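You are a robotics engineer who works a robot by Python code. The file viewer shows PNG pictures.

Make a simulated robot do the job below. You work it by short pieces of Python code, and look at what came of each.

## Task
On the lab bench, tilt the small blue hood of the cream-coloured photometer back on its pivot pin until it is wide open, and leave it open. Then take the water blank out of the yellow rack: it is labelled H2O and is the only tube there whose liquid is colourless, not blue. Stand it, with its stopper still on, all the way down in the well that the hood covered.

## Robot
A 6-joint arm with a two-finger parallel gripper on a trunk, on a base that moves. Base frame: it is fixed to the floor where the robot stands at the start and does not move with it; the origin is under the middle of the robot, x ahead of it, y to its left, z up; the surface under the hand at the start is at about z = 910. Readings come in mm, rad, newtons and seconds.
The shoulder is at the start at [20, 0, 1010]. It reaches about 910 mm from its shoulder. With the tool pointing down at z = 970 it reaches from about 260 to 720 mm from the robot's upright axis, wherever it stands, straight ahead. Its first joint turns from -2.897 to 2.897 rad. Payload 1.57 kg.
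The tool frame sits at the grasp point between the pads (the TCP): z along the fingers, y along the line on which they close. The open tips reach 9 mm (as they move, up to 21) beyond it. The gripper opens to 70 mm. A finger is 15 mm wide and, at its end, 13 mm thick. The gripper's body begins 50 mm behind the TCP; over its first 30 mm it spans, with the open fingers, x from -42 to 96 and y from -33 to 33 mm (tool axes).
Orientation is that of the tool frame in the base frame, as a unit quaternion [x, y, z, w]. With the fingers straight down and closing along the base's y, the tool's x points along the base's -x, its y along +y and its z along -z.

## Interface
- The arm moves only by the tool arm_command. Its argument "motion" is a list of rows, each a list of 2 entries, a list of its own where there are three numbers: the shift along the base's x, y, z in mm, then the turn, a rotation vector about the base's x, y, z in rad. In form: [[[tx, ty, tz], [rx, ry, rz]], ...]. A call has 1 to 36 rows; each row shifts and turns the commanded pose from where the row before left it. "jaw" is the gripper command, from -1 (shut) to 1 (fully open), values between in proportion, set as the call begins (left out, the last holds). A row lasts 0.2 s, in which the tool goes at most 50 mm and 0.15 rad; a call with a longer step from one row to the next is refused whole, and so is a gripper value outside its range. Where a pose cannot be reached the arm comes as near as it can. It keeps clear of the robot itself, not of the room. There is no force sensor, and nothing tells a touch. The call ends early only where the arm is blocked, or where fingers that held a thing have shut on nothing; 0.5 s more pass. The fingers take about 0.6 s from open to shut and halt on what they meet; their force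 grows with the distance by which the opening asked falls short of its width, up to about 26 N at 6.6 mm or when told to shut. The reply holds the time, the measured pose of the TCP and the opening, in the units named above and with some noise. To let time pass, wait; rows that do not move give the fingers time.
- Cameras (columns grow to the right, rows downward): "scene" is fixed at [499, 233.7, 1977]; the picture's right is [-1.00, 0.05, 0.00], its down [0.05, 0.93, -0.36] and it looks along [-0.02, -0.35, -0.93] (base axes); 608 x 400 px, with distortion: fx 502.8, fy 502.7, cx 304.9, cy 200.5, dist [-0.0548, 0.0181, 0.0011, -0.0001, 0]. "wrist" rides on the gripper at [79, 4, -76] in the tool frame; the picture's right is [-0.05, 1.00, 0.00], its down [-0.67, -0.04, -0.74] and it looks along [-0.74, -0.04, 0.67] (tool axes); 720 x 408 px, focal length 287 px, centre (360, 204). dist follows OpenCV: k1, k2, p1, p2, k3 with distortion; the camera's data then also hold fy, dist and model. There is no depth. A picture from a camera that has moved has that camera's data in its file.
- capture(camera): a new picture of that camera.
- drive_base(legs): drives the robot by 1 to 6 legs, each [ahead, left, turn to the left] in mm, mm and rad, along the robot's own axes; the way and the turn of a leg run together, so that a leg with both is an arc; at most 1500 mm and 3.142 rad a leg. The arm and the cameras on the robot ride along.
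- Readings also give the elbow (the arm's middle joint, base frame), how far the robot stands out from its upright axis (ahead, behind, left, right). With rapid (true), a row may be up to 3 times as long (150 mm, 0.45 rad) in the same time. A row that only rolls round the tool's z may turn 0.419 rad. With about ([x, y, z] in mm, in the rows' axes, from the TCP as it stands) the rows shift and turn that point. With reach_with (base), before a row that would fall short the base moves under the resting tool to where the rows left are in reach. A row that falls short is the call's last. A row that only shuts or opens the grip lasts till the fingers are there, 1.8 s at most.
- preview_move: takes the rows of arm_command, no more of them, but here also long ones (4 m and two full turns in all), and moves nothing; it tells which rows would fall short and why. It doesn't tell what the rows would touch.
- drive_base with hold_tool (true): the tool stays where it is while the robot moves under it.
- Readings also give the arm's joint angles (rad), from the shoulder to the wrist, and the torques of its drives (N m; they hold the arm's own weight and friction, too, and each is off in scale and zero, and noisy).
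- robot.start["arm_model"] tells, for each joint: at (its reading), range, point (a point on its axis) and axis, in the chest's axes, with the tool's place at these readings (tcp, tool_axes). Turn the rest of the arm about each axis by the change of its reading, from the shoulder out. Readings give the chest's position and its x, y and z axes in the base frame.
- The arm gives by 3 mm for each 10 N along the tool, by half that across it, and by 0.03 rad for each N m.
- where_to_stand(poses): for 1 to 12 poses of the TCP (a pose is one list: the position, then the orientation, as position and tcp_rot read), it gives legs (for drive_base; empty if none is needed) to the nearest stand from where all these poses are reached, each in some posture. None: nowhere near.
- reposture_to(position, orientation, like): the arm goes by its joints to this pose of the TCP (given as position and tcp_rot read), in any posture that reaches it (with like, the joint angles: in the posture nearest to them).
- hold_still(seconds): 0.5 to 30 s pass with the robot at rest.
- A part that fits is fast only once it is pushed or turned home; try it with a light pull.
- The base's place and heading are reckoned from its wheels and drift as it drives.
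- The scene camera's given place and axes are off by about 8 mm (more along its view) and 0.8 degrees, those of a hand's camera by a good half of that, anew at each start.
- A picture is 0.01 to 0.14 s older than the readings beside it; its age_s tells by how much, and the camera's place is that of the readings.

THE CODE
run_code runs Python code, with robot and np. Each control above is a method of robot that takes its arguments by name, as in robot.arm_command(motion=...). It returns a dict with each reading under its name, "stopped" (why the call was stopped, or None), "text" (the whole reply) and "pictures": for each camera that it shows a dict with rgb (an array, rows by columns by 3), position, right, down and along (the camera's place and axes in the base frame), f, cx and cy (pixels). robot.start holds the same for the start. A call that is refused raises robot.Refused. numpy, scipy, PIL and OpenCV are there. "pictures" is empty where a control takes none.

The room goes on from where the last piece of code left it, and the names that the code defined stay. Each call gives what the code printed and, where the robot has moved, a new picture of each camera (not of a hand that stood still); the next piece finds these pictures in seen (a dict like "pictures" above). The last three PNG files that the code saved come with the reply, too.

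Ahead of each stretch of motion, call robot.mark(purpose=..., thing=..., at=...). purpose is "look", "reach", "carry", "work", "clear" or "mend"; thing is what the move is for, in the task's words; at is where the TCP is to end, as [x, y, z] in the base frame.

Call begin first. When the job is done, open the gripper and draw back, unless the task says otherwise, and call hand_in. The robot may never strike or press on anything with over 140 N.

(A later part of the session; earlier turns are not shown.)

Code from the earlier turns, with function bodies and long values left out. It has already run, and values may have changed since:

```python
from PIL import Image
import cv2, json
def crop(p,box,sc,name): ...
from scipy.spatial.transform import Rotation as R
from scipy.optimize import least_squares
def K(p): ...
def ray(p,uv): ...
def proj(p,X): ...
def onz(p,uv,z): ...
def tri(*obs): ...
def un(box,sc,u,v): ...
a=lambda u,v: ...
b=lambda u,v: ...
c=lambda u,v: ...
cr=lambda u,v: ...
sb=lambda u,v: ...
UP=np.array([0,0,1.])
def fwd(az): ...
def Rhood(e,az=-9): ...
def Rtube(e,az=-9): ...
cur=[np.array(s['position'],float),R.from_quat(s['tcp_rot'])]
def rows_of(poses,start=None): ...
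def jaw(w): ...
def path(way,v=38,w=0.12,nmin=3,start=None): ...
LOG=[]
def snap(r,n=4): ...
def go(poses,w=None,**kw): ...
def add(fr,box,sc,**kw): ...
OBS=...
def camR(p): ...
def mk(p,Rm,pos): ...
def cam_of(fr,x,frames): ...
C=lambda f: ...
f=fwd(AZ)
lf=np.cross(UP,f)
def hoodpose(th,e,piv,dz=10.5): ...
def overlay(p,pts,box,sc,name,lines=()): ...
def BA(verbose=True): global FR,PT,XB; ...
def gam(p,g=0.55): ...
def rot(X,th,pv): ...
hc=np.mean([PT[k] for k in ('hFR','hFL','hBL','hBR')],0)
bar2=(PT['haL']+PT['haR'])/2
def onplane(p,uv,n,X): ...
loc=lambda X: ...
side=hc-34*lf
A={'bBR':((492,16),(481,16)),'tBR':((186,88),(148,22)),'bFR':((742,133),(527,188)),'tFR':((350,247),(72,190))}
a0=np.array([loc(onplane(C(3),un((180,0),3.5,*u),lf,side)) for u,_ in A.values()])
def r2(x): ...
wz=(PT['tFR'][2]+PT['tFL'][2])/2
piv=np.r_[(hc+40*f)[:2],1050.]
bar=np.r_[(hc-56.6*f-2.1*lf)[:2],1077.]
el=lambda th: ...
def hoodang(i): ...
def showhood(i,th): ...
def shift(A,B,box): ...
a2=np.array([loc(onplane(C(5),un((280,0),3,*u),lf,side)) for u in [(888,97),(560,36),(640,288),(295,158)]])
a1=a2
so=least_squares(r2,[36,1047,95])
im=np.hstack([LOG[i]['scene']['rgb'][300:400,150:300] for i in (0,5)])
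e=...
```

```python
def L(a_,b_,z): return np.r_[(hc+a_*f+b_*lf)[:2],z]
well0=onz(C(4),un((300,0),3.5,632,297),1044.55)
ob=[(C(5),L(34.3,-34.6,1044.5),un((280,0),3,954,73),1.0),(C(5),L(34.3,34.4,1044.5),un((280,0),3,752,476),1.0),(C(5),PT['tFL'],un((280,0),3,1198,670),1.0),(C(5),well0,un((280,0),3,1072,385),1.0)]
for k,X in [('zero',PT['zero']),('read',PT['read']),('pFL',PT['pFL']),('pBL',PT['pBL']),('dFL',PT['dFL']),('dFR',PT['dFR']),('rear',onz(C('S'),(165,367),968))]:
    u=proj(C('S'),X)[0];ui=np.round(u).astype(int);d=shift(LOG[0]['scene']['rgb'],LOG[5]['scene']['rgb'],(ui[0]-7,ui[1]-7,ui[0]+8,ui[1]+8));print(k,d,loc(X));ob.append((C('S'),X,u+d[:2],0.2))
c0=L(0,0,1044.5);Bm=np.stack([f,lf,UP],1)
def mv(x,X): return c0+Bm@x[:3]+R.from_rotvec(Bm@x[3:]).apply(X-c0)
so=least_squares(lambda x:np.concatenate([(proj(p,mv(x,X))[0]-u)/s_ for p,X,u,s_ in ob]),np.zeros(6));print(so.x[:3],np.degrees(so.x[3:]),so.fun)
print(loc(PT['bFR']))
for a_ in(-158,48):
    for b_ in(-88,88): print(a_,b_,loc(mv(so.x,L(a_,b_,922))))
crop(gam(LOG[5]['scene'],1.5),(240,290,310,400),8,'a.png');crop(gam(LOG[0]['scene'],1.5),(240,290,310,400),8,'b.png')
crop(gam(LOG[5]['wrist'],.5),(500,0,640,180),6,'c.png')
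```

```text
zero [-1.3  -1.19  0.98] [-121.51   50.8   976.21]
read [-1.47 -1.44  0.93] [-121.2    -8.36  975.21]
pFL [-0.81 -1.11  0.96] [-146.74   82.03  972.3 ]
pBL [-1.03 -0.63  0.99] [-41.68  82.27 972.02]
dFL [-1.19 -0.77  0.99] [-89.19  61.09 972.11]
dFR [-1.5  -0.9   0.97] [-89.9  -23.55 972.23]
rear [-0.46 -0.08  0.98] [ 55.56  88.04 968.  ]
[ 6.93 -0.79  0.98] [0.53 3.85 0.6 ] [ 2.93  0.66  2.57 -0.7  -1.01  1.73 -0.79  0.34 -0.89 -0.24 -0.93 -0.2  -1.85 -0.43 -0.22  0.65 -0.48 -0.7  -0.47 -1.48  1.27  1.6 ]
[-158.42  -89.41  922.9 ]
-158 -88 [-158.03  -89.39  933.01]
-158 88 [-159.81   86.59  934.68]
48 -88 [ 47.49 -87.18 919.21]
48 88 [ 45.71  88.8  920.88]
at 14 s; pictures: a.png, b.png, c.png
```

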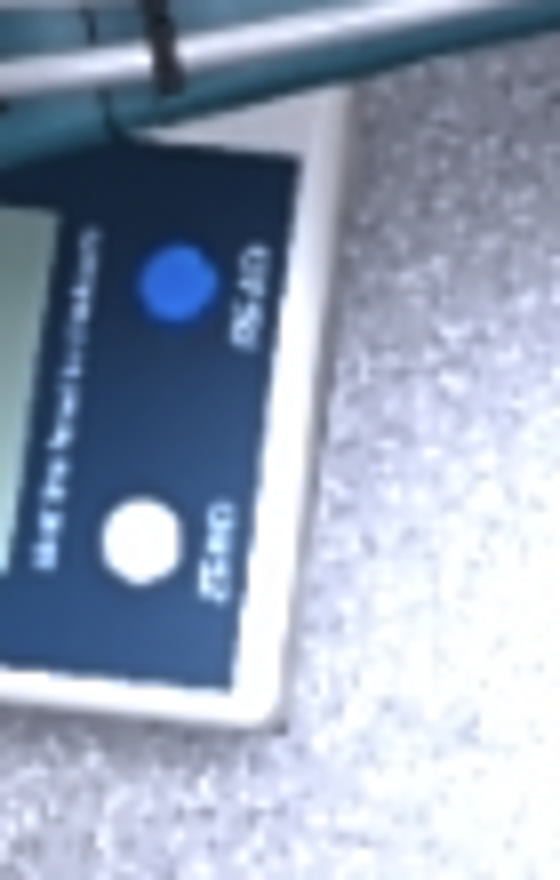

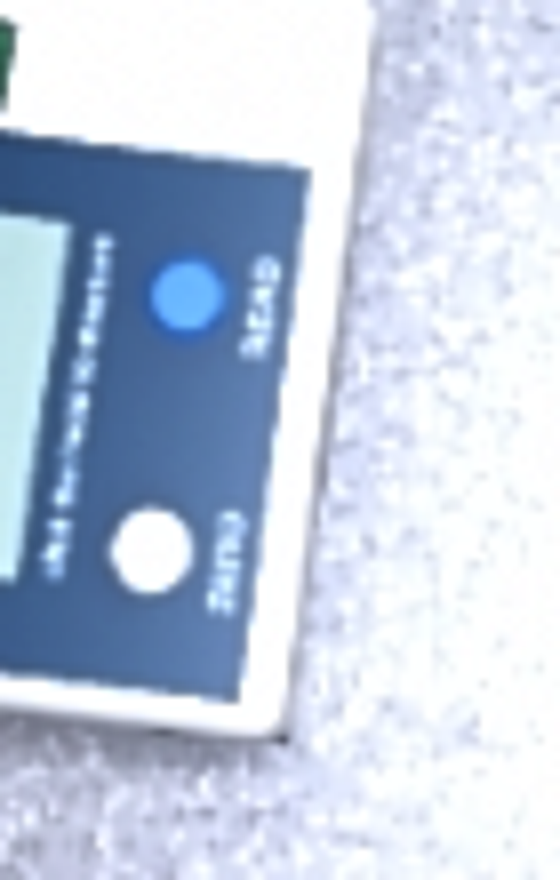

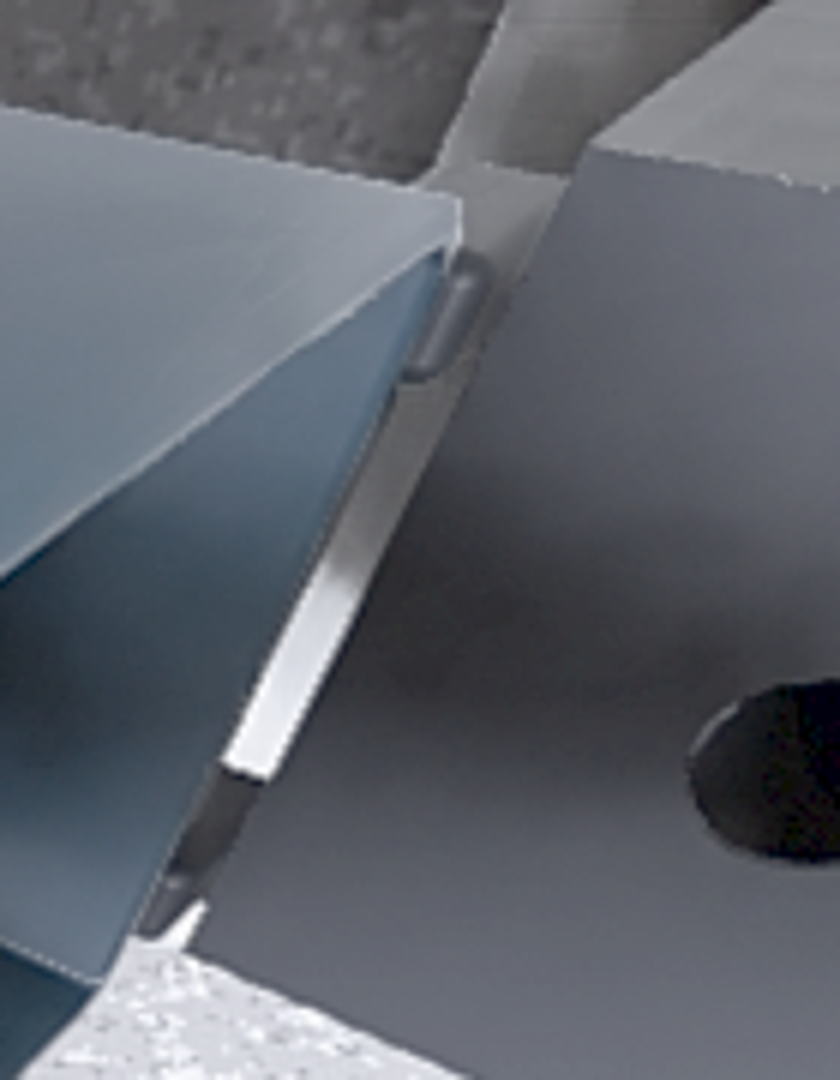

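```python
edge=L(48,0,922);p0,R0=cur[0].copy(),cur[1]
ps=[(rot(p0,-3.6*u,edge)+UP*1.5*u,R.from_rotvec(lf*np.radians(-3.6*u))*R0) for u in (.12,.32,.54,.72,.85,.94,1)]
robot.mark(purpose='mend',thing='photometer, rocked back by its hood: set it flat',at=ps[-1][0].tolist())
r=go(ps)
def chk(i):
    for k,X in [('zero',PT['zero']),('read',PT['read']),('pFL',PT['pFL']),('pBL',PT['pBL']),('dFL',PT['dFL']),('rear',onz(C('S'),(165,367),968))]:
        ui=np.round(proj(C('S'),X)[0]).astype(int)
        try: print(k,shift(LOG[0]['scene']['rgb'],LOG[i]['scene']['rgb'],(ui[0]-7,ui[1]-7,ui[0]+8,ui[1]+8)),end='; ')
        except Exception as ex: print(k,'x',end='; ')
    print()
chk(6)
overlay(gam(C(6)),[PT[k] for k in ('tFR','tFL','pBL','T')]+[L(34.4*i,34.4*j,1044.5) for i in (-1,1) for j in (-1,1)]+[well0],(280,0,720,400),3,'a.png')
```

```text
stopped None pos [759.9, 92.8, 1155.6] cmd [ 759.61   94.18 1153.81] roterr [0.0001, -0.0047, 0.0057] w 8.0 
q [-0.19, 0.654, 0.0, 0.988, -0.389, 0.738, -1.03] tau [-1.29, -18.6, 0.66, -7.51, 0.08, -0.2, 0.04]
zero [ 0.04 -0.86  0.99]; read [-0.53 -1.27  0.94]; pFL [ 0.19 -1.07  0.98]; pBL [ 0.02 -0.55  0.99]; dFL [-0.04 -0.71  1.  ]; rear [0.19 0.04 0.99];
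at 16 s; pictures: scene, wrist, a.png
```

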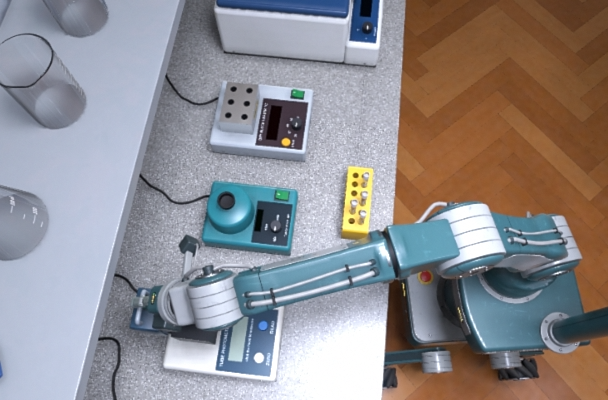

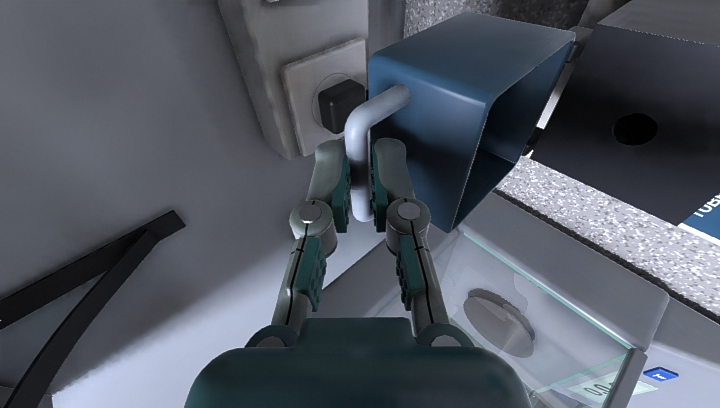

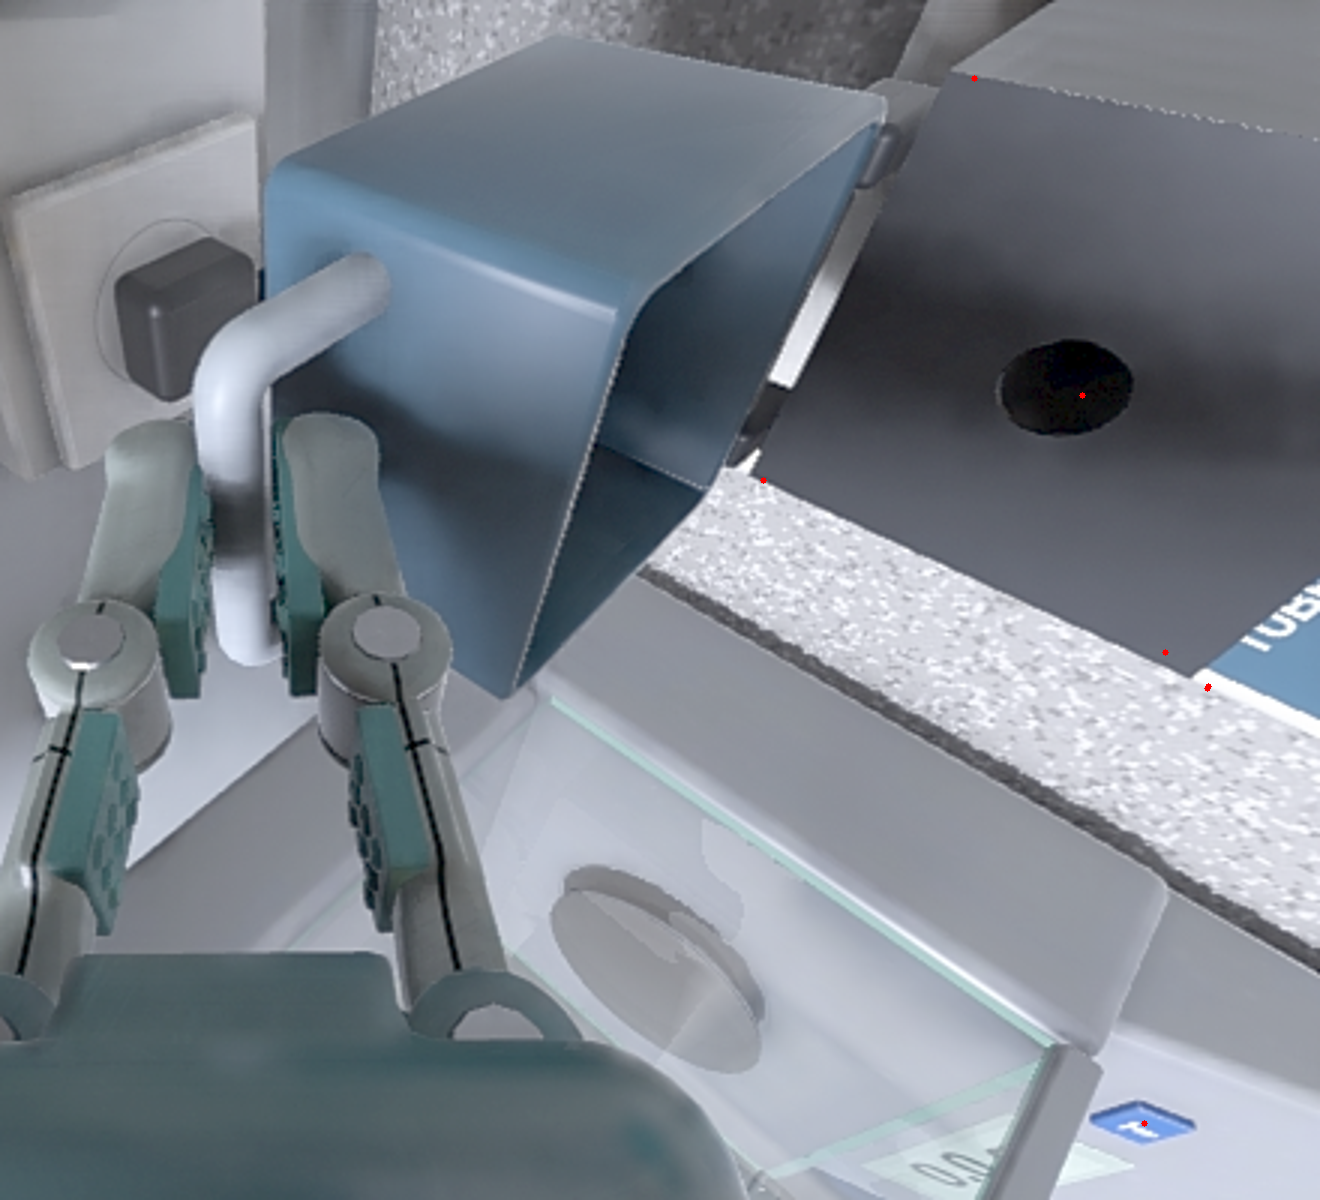

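```python
def fitph(i,uvs):
    ob=[(C(i),X,u,1.0) for X,u in zip([L(34.3,-34.6,1044.5),L(34.3,34.4,1044.5),PT['tFL'],well0],uvs)]
    for k,X in [('zero',PT['zero']),('read',PT['read']),('pFL',PT['pFL']),('pBL',PT['pBL']),('dFL',PT['dFL']),('dFR',PT['dFR']),('rear',onz(C('S'),(165,367),968))]:
        u=proj(C('S'),X)[0];ui=np.round(u).astype(int);d=shift(LOG[0]['scene']['rgb'],LOG[i]['scene']['rgb'],(ui[0]-7,ui[1]-7,ui[0]+8,ui[1]+8));ob.append((C('S'),X,u+d[:2],0.2))
    so=least_squares(lambda x:np.concatenate([(proj(p,mv(x,X))[0]-u)/s_ for p,X,u,s_ in ob]),np.zeros(6));print(so.x[:3],np.degrees(so.x[3:]),so.fun)
    for a_ in(-158,48):
        for b_ in(-88,88): print(a_,b_,loc(mv(so.x,L(a_,b_,922))))
fitph(6,[un((280,0),3,*u) for u in [(950,71),(749,475),(1190,678),(1065,388)]])
print(loc(onz(C(6),un((280,0),3,1190,678),1044.5)),loc(onz(C(6),un((280,0),3,950,71),1044.5)),loc(onz(C(6),un((280,0),3,749,475),1044.5)))
for z in (1044.5,1047,1049): print(z,[loc(onz(C(6),un((280,0),3,*u),z))[:2] for u in [(950,71),(749,475),(1190,678),(1065,388)]])
```

```text
[ 2.52 -0.44  0.74] [0.01 1.66 0.54] [ 1.29 -0.1   1.46 -0.34 -0.16  1.62 -0.87 -0.14 -0.95 -0.66  0.65  0.77 -0.52  0.13  0.23  0.42 -0.09 -0.31 -2.14 -0.84  0.99  0.3 ]
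-158 -88 [-158.14  -89.91  927.35]
-158 88 [-159.8    86.08  927.41]
48 -88 [ 47.77 -87.97 921.37]
48 88 [ 46.11  88.02 921.43]
[ -32.26   34.44 1044.5 ] [  37.49  -34.68 1044.5 ] [  37.05   34.72 1044.5 ]
1044.5 [array([ 37.49, -34.68]), array([37.05, 34.72]), array([-32.26,  34.44]), array([ 4.29, -0.31])]
1047 [array([ 36.94, -35.35]), array([36.5 , 32.96]), array([-31.7 ,  32.68]), array([ 4.26, -1.52])]
1049 [array([ 36.5 , -35.88]), array([36.07, 31.54]), array([-31.26,  31.26]), array([ 4.24, -2.49])]
at 16 s; pictures: none, as the robot has not moved
```

```python
p0,R0=cur[0].copy(),cur[1]
ps=[(rot(p0,-1.5*u,edge),R.from_rotvec(lf*np.radians(-1.5*u))*R0) for u in (.25,.55,.82,1)]
robot.mark(purpose='mend',thing='photometer, rocked back by its hood: set it flat',at=ps[-1][0].tolist())
r=go(ps);chk(7)
p0,R0=cur[0].copy(),cur[1];bk=-R0.apply([0,0,1]);upv=-R0.apply([0,1,0])
ps=[(p0+bk*d+upv*u,R0) for d,u in ((0,0),(0,1),(1,2),(7,2.5),(18,3),(32,5),(42,9))]
robot.mark(purpose='clear',thing='blue hood of the photometer',at=ps[-1][0].tolist())
r=go(ps,w=15);chk(8)
overlay(gam(C(8)),[PT[k] for k in ('tFR','tFL','pBL','T')]+[L(34.4*i,34.4*j,1044.5) for i in (-1,1) for j in (-1,1)]+[well0],(280,0,720,400),3,'a.png')
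overlay(gam(C(7)),[PT[k] for k in ('tFR','tFL','pBL','T')]+[L(34.4*i,34.4*j,1044.5) for i in (-1,1) for j in (-1,1)]+[well0],(280,0,720,400),3,'b.png')
```

```text
stopped None pos [753.5, 93.5, 1155.3] cmd [ 753.63   95.2  1153.96] roterr [-0.0011, 0.0013, 0.004] w 7.5 
q [-0.195, 0.621, 0.0, 1.049, -0.428, 0.698, -0.99] tau [-1.43, -18.34, 0.59, -7.7, 0.01, -0.36, 0.08]
zero [ 0.08 -0.89  0.99]; read [-0.47 -1.31  0.93]; pFL [ 0.16 -1.07  0.98]; pBL [-0.   -0.56  0.99]; dFL [-0.03 -0.68  1.  ]; rear [0.2  0.01 0.99]; 
stopped None pos [726.7, 98.3, 1189.7] cmd [ 728.35   99.52 1188.42] roterr [-0.0011, 0.0013, 0.004] w 15.1 
q [-0.209, 0.532, 0.0, 1.105, -0.426, 0.735, -0.991] tau [0.58, -19.23, 0.59, -10.66, -0.42, -0.74, -0.02]
zero [ 0.05 -0.87  0.99]; read [6.85 2.87 0.19]; pFL [ 0.16 -1.09  0.98]; pBL [-0.03 -0.6   0.99]; dFL [-0.02 -0.7   0.99]; rear [ 0.13 -0.12  0.99];
at 19 s; pictures: scene, wrist, a.png, b.png
```

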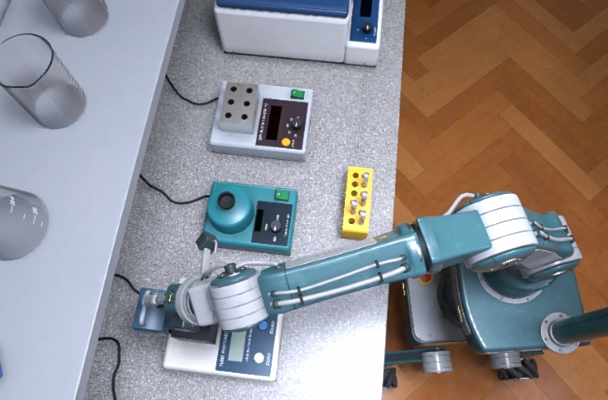

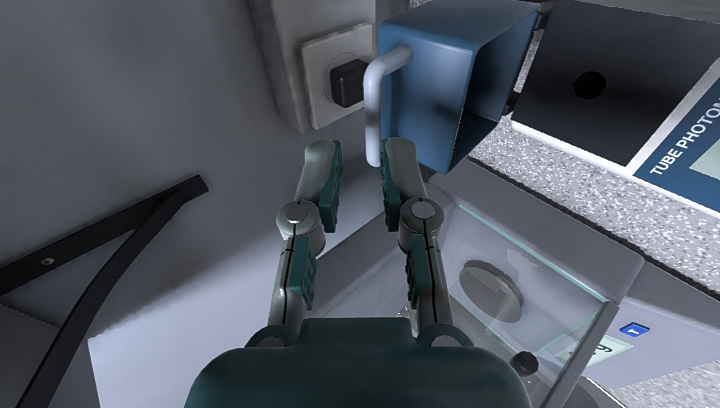

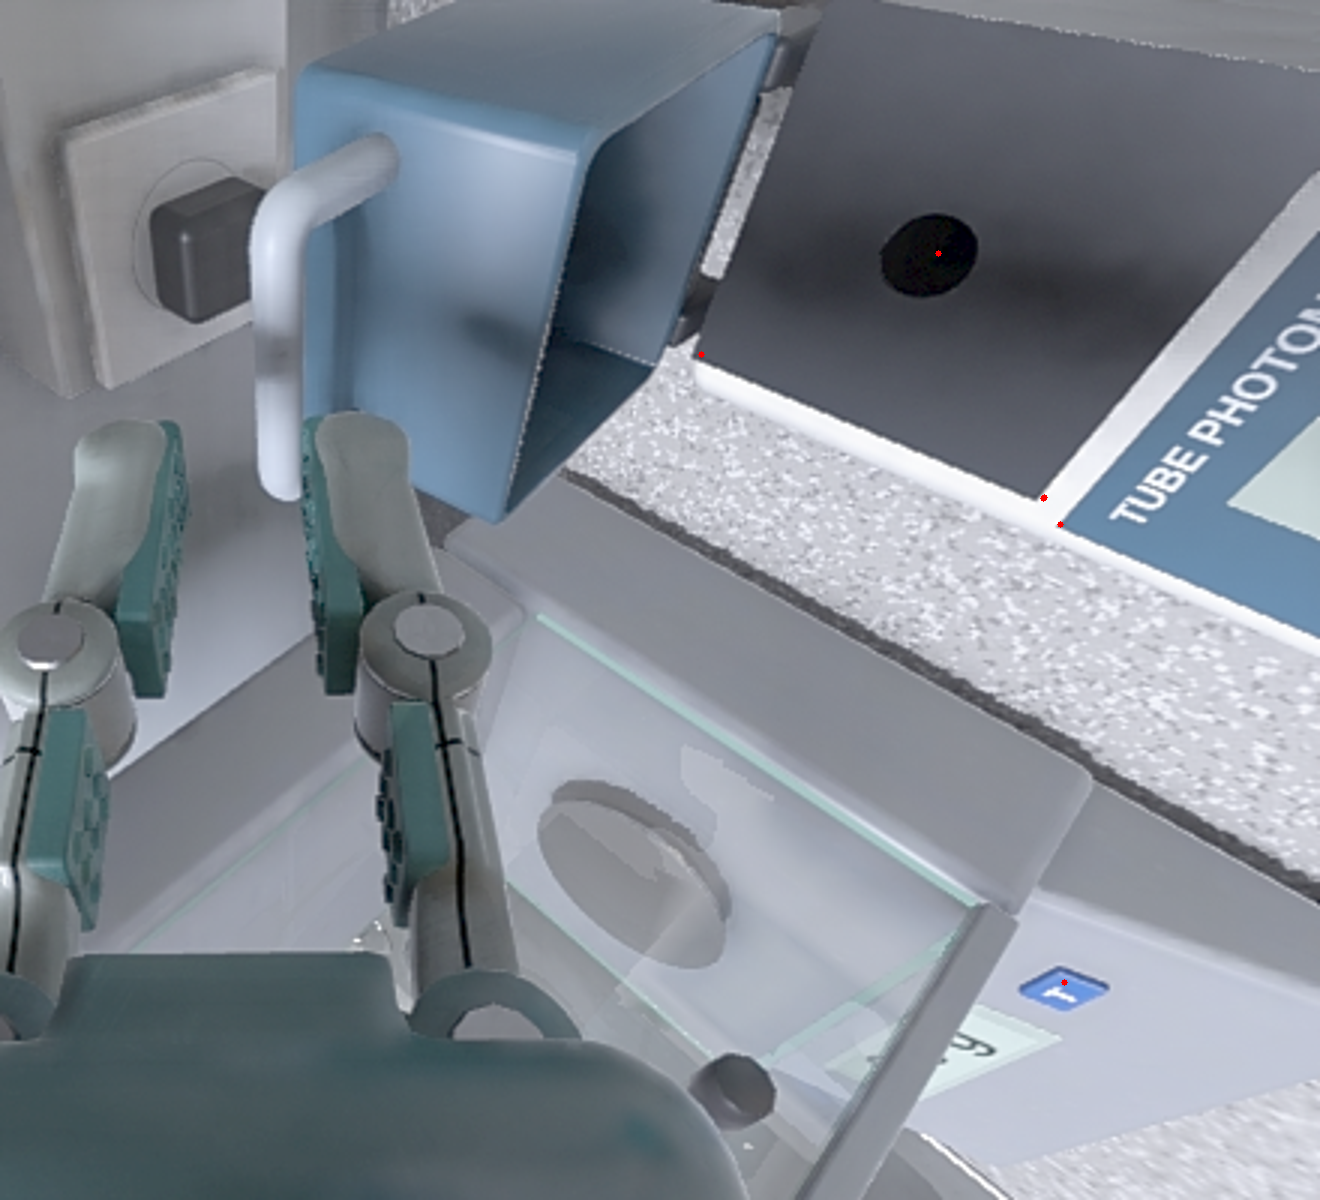

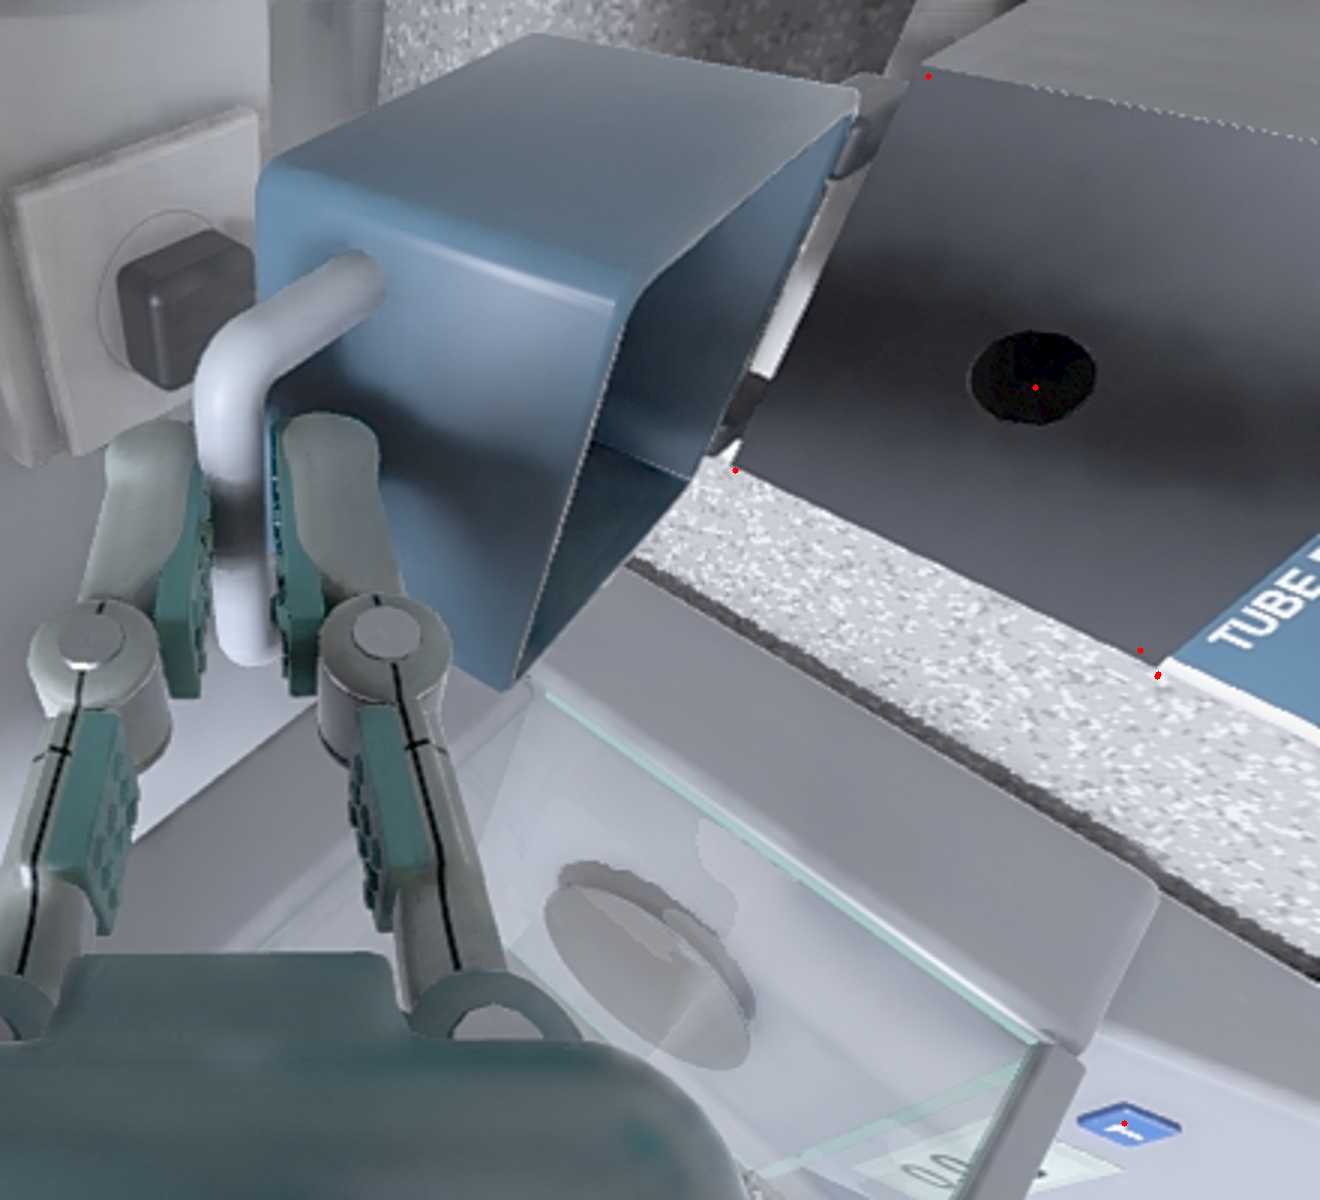

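```python
def edgefit(p,A,B,hw=4,n=30,g=0.6):
    from scipy.ndimage import map_coordinates,gaussian_filter1d
    im=(p['rgb'].astype(float)/255)**g;A=np.array(A,float);B=np.array(B,float);d=(B-A)/np.linalg.norm(B-A);nn=np.array([-d[1],d[0]]);ts=np.linspace(-hw,hw,8*hw+1);P=[]
    for u in np.linspace(0,1,n):
        c_=A+(B-A)*u;q=c_+ts[:,None]*nn
        pr=np.stack([map_coordinates(im[...,k],[q[:,1],q[:,0]],order=3,mode='nearest') for k in range(3)],1)
        gr=np.linalg.norm(gaussian_filter1d(pr,2,axis=0,order=1),axis=1);P.append(q[np.argmax(gr)])
    vx,vy,x0,y0=cv2.fitLine(np.array(P,np.float32),cv2.DIST_HUBER,0,.01,.01).ravel();v=np.array([vx,vy]);o=np.array([x0,y0])
    return o+v*((A-o)@v),o+v*((B-o)@v)
U=lambda u:un((280,0),3,*u)
E={5:[((530,676),(695,505)),((790,494),(1170,658))],6:[((530,674),(695,500)),((790,494),(1170,669))],7:[((530,668),(682,492)),((770,483),(1140,659))],8:[((520,503),(645,380)),((730,371),(1020,492))]}
for i,es in E.items():
    out=[]
    for A_,B_ in es:
        A_,B_=edgefit(C(i),U(A_),U(B_),hw=3);X=[loc(onplane(C(i),u,lf,hc+34*lf)) for u in (A_,B_)];d=X[1]-X[0];out.append(np.degrees(np.arctan2(d[2],d[0])));out.append(X[0][[0,2]]);out.append(X[1][[0,2]])
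    print(i,out)
for i,uv in {5:(505,700),6:(505,698),7:(507,692),8:(499,521)}.items(): print(i,loc(onplane(C(i),U(uv),lf,hc+34*lf)))
im=np.hstack([gam(LOG[i]['scene'],.7)['rgb'][280:350,120:200] for i in (6,7,8)]);Image.fromarray(im).resize((1680,490),Image.BICUBIC).save('b.png')
for i in (5,7,8): print(i,shift(LOG[6]['scene']['rgb'],LOG[i]['scene']['rgb'],(126,318,146,334)))
```

```text
5 [np.float64(-91.4578155303475), array([  46.48, 1116.53]), array([  45.06, 1060.77]), np.float64(178.8273100953547), array([  34.18, 1045.42]), array([ -24.63, 1046.62])]
6 [np.float64(-87.4372689409733), array([  36.86, 1115.78]), array([  39.37, 1059.79]), np.float64(-179.677856858285), array([  28.87, 1045.51]), array([ -29.64, 1045.18])]
7 [np.float64(-83.74256824360684), array([  31.54, 1114.16]), array([  37.68, 1058.21]), np.float64(-179.4574829392873), array([  27.75, 1044.36]), array([ -31.55, 1043.79])]
8 [np.float64(-83.7732041668809), array([  31.  , 1115.91]), array([  36.74, 1063.28]), np.float64(-179.85284449966346), array([  25.94, 1047.79]), array([ -31.06, 1047.65])]
5 [  46.97   34.   1123.21]
6 [  37.16   34.   1122.37]
7 [  30.82   34.   1120.74]
8 [  30.4    34.   1122.93]
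Traceback (most recent call last):
  File "code19", line 20, in <module>
    for i in (5,7,8): print(i,shift(LOG[6]['scene']['rgb'],LOG[i]['scene']['rgb'],(126,318,146,334)))
                              ~~~~~^^^^^^^^^^^^^^^^^^^^^^^^^^^^^^^^^^^^^^^^^^^^^^^^^^^^^^^^^^^^^^^^^
  File "code14", line 5, in shift
    cc,M=cv2.findTransformECC(g(A)[y0:y1,x0:x1],g(B),M,cv2.MOTION_TRANSLATION,(3,100,1e-6),None,1)
         ~~~~~~~~~~~~~~~~~~~~^^^^^^^^^^^^^^^^^^^^^^^^^^^^^^^^^^^^^^^^^^^^^^^^^^^^^^^^^^^^^^^^^^^^^
cv2.error: OpenCV(4.12.0) /io/opencv/modules/video/src/ecc.cpp:589: error: (-7:Iterations do not converge) The algorithm stopped before its convergence. The correlation is going to be minimized. Images may be uncorrelated or non-overlapped in function 'findTransformECC'
at 19 s; pictures: b.png
```

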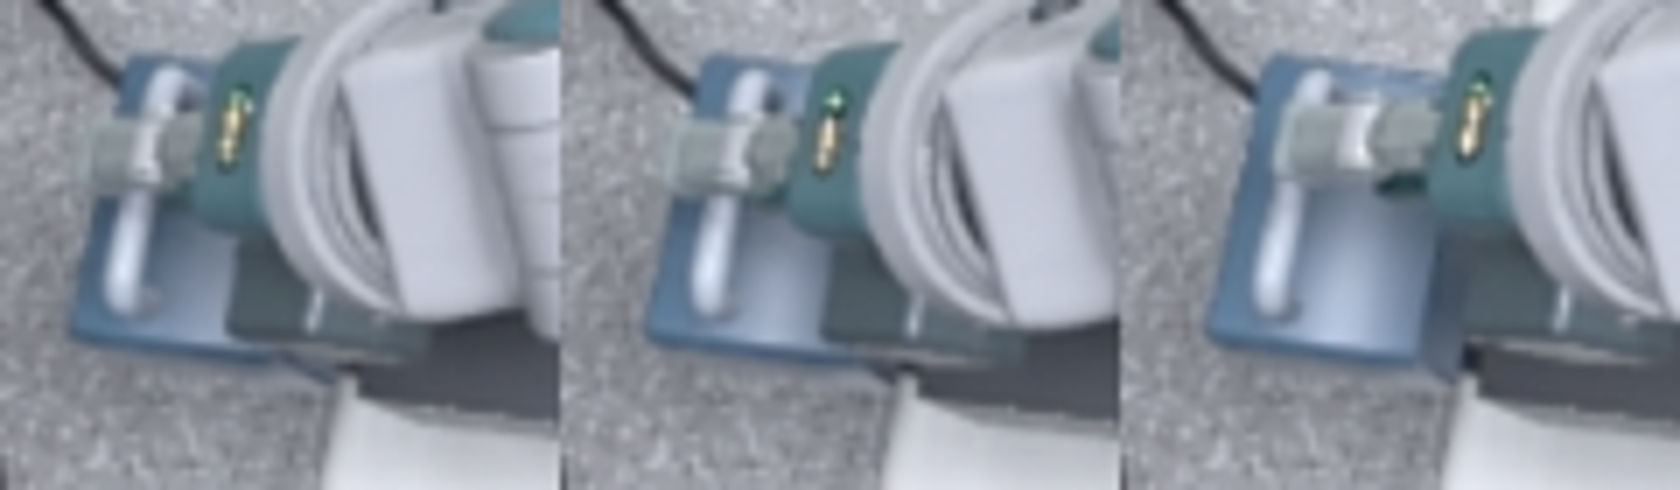

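```python
T=C('T')
for i,uv in ((8,(399,137.5)),(7,(389,138)),(0,(483,157))): print('tip',onplane(T,uv,np.array([1.,0,0]),np.array([6.,0,0])))
Rn=cur[1];zt=Rn.apply([0,0,1]);P7=np.array([753.63,95.2,1153.96])
piv=L(40,0,1048);B84=P7+11*zt
tp=lambda th:rot(B84,th-84,piv)-24.5*zt
p0=cur[0].copy()
ps=[(p0+(tp(82)-p0)*u,Rn) for u in (.1,.35,.65,.88,1)]+[(tp(t),Rn) for t in (84,86,88,89.7,91,91.8)]
robot.mark(purpose='work',thing='blue hood of the photometer',at=ps[-1][0].tolist())
r=go(ps,w=0);chk(9)
overlay(gam(C(9)),[PT[k] for k in ('tFR','tFL','pBL','T')]+[L(34.4*i,34.4*j,1044.5) for i in (-1,1) for j in (-1,1)]+[well0],(280,0,720,400),3,'a.png')
```

```text
tip [ 6.   15.23 21.58]
tip [ 6.   11.27 21.46]
tip [ 6.   44.36  8.09]
stopped None pos [756.6, 94.1, 1157.9] cmd [ 756.66   94.68 1159.37] roterr [-0.0037, 0.0015, 0.0028] w 0.0 
q [-0.195, 0.63, 0.0, 1.028, -0.421, 0.714, -1.0] tau [0.48, -20.02, 0.28, -10.93, -0.51, -1.36, 0.0]
zero [ 0.05 -0.89  0.99]; read [-0.46 -1.32  0.94]; pFL [ 0.17 -1.07  0.98]; pBL [-0.02 -0.59  0.99]; dFL [-0.04 -0.68  1.  ]; rear [0.17 0.01 0.99];
at 21 s; pictures: scene, wrist, a.png
```

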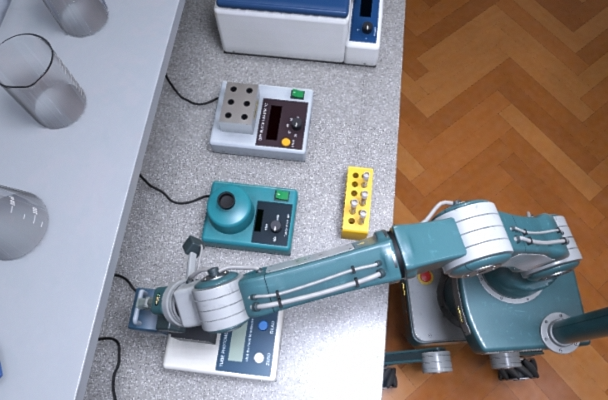

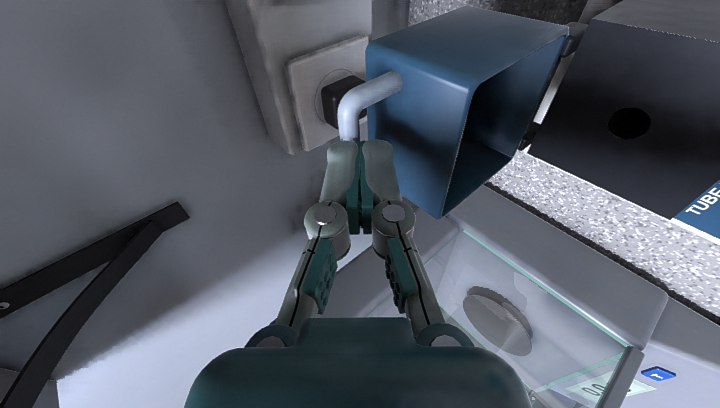

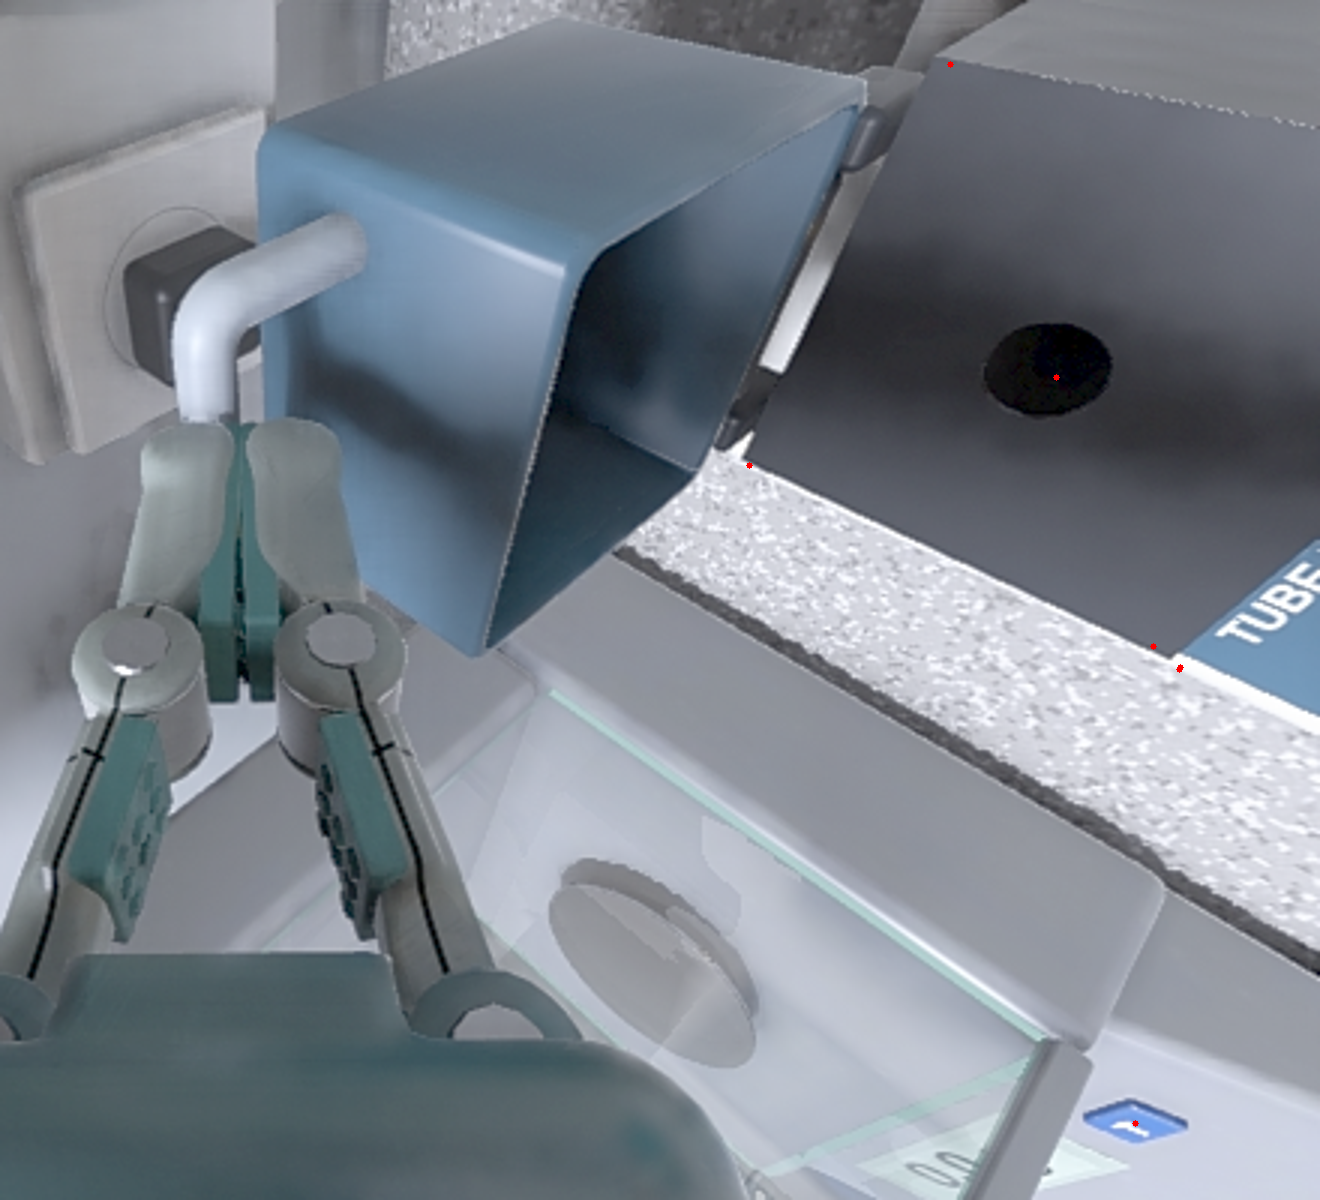

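```python
def ang(i,es,corner=None):
    out=[]
    for A_,B_ in es:
        A_,B_=edgefit(C(i),U(A_),U(B_),hw=3);X=[loc(onplane(C(i),u,lf,hc+34*lf)) for u in (A_,B_)];d=X[1]-X[0];out.append(round(float(np.degrees(np.arctan2(d[2],d[0]))),2));out.append(X[0][[0,2]]);out.append(X[1][[0,2]])
    print(i,out, None if corner is None else loc(onplane(C(i),U(corner),lf,hc+34*lf)))
ang(9,[((503,637),(680,486)),((780,476),(1150,647))],(477,656))
for i,uv in {5:(235,375),6:(235,375),7:(233,375),9:(208,320),8:(282,212)}.items(): print(i,loc(onplane(C(i),U(uv),lf,hc-24*lf)))
```

```text
9 [-89.88, array([  39.03, 1115.1 ]), array([  39.15, 1060.72]), 179.9, array([  28.51, 1044.44]), array([ -30.13, 1044.54])] [  39.59   34.   1121.29]
5 [  78.43  -24.   1148.24]
6 [  65.66  -24.   1149.75]
7 [  58.93  -24.   1149.97]
9 [  69.22  -24.   1148.06]
8 [  59.25  -24.   1151.39]
at 21 s; pictures: none, as the robot has not moved
```

```python
p0=cur[0].copy();d=np.cos(.45)*f-np.sin(.45)*UP
ps=[(p0+d*u,Rn) for u in (1,2.2,3.2)]
robot.mark(purpose='work',thing='blue hood of the photometer',at=ps[-1][0].tolist())
r=go(ps);chk(10)
overlay(gam(C(10)),[PT[k] for k in ('tFR','tFL','pBL','T')]+[L(34.4*i,34.4*j,1044.5) for i in (-1,1) for j in (-1,1)]+[well0],(280,0,720,400),3,'a.png')
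```

```text
stopped None pos [758.3, 94.3, 1159.7] cmd [ 759.5    94.2  1157.98] roterr [0.0, -0.0001, 0.0046] w 0.0 
q [-0.192, 0.639, 0.0, 1.011, -0.412, 0.717, -1.012] tau [2.31, -19.27, 0.22, -10.17, -0.65, -1.01, -0.01]
zero [-0.24 -0.95  0.99]; read [-0.75 -1.31  0.93]; pFL [-0.04 -1.11  0.98]; pBL [-0.22 -0.6   0.99]; dFL [-0.3  -0.67  0.99]; rear [ 0.01 -0.01  0.99];
at 22 s; pictures: scene, wrist, a.png
```

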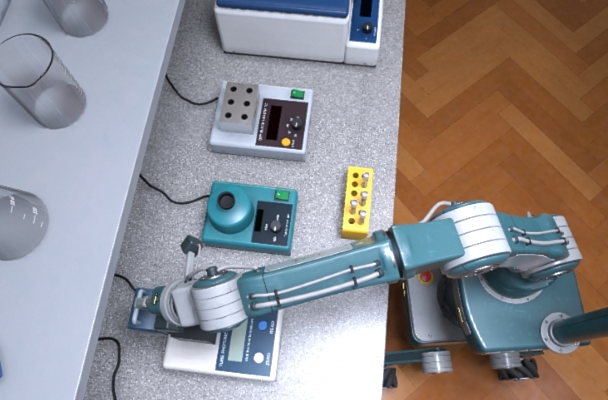

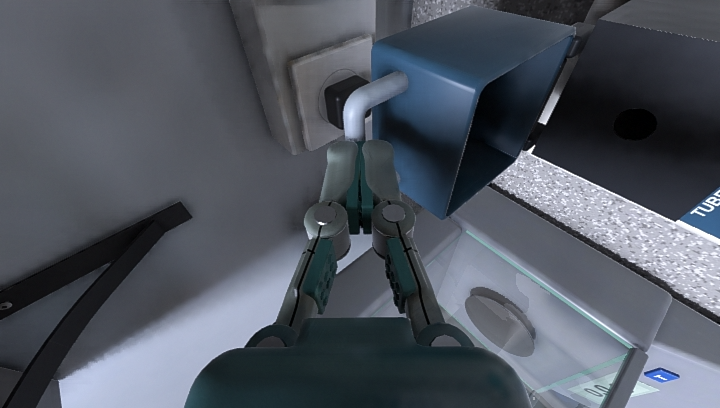

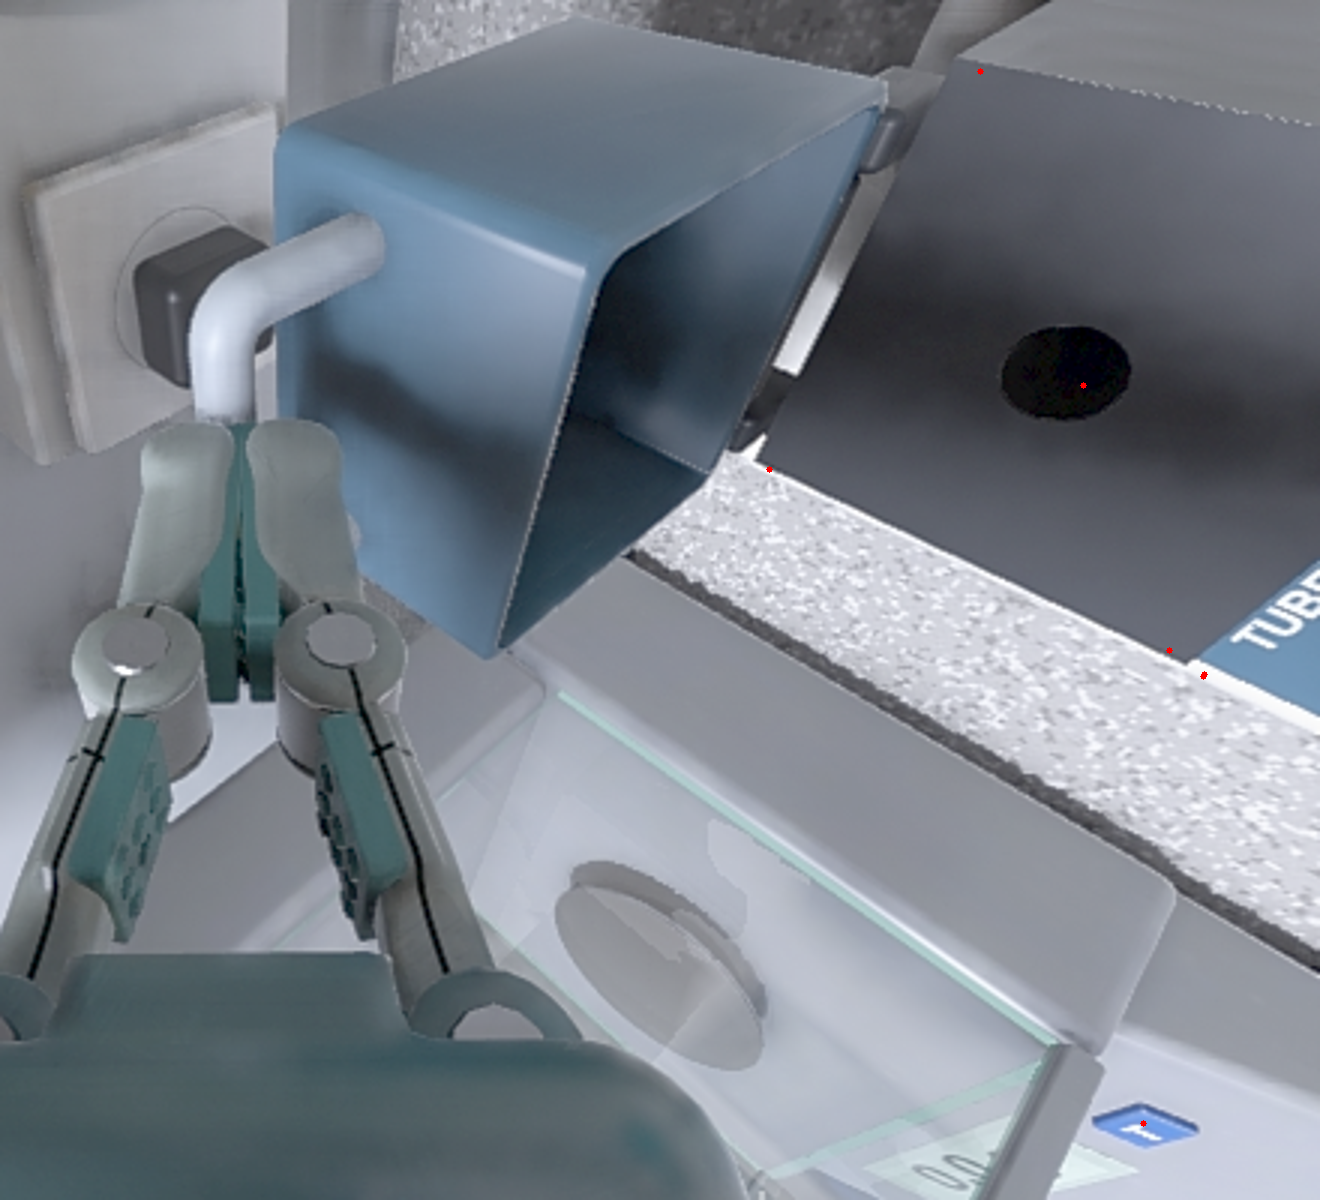

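```python
ang(10,[((517,637),(692,490)),((795,476),(1165,650))],(490,658))
for i in (5,6,9,10):
    print(i)
crop(LOG[0]['wrist'],(425,22,470,75),18,'a.png')
T0=C(0)
print(PT['h2o'],PT['t2'],PT['t1'],PT['t3'],PT['hole0'],PT['hole1'],PT['hole5'])
for az in (-20,-10,0,10):
  for e in (40,45,50,55):
    Rt=Rtube(e,az);G=np.array([360,-168,1003.])-Rt.apply([0,0,10])
    t=robot.preview_move(motion=rows_of([([600,50,1200],Rhood(45)),(G+[0,0,120],Rt),(G-Rt.apply([0,0,60]),Rt),(G-Rt.apply([0,0,30]),Rt),(G,Rt)]))['text'];print(az,e,t[:130])
```

```text
10 [-90.43, array([  40.87, 1115.29]), array([  40.47, 1061.62]), 179.79, array([  29.65, 1044.7 ]), array([ -29.08, 1044.92])] [  41.24   34.   1122.01]
5
6
9
10
[ 360.54 -168.85 1027.35] [ 368.2  -127.79 1028.04] [ 374.85  -86.38 1029.05] [ 390.5  -110.12 1029.  ] [ 375.12 -193.5   972.07] [ 378.63 -173.18  971.88] [392.89 -90.28 973.28]
-20 40 would fall short: row 3, 4, 5 (row 3: joint 3 at its end (1 is at the shoulder); short by 36.0 mm and 0.0 rad; no clear posture re
-20 45 would fall short: row 3, 4, 5 (row 3: joint 3 at its end (1 is at the shoulder); short by 12.0 mm and 0.0 rad; no clear posture re
-20 50 every row is in reach
-20 55 every row is in reach
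-10 40 would fall short: row 2, 3, 4, 5 (row 2: the arm would meet the robot's body; short by 8.0 mm and 0.035 rad; no clear posture reac
-10 45 would fall short: row 3, 4 (row 3: the arm would meet the robot's body; short by 87.0 mm and 0.017 rad; another posture of the arm
-10 50 would fall short: row 3 (row 3: the arm would meet the robot's body; short by 62.0 mm and 0.0 rad; another posture of the arm reac
-10 55 would fall short: row 3 (row 3: the arm would meet the robot's body; short by 11.0 mm and 0.0 rad; another posture of the arm reac
0 40 would fall short: row 2, 3, 4 (row 2: the arm would meet the robot's body; short by 23.0 mm and 0.105 rad; another posture of the 
0 45 would fall short: row 2, 3 (row 2: the arm would meet the robot's body; short by 10.0 mm and 0.035 rad; another posture of the arm
0 50 would fall short: row 3 (row 3: the arm would meet the robot's body; short by 56.0 mm and 0.0 rad; another posture of the arm reac
0 55 every row is in reach
10 40 every row is in reach
10 45 every row is in reach
10 50 every row is in reach
10 55 every row is in reach
at 22 s; pictures: scene, wrist, a.png
```

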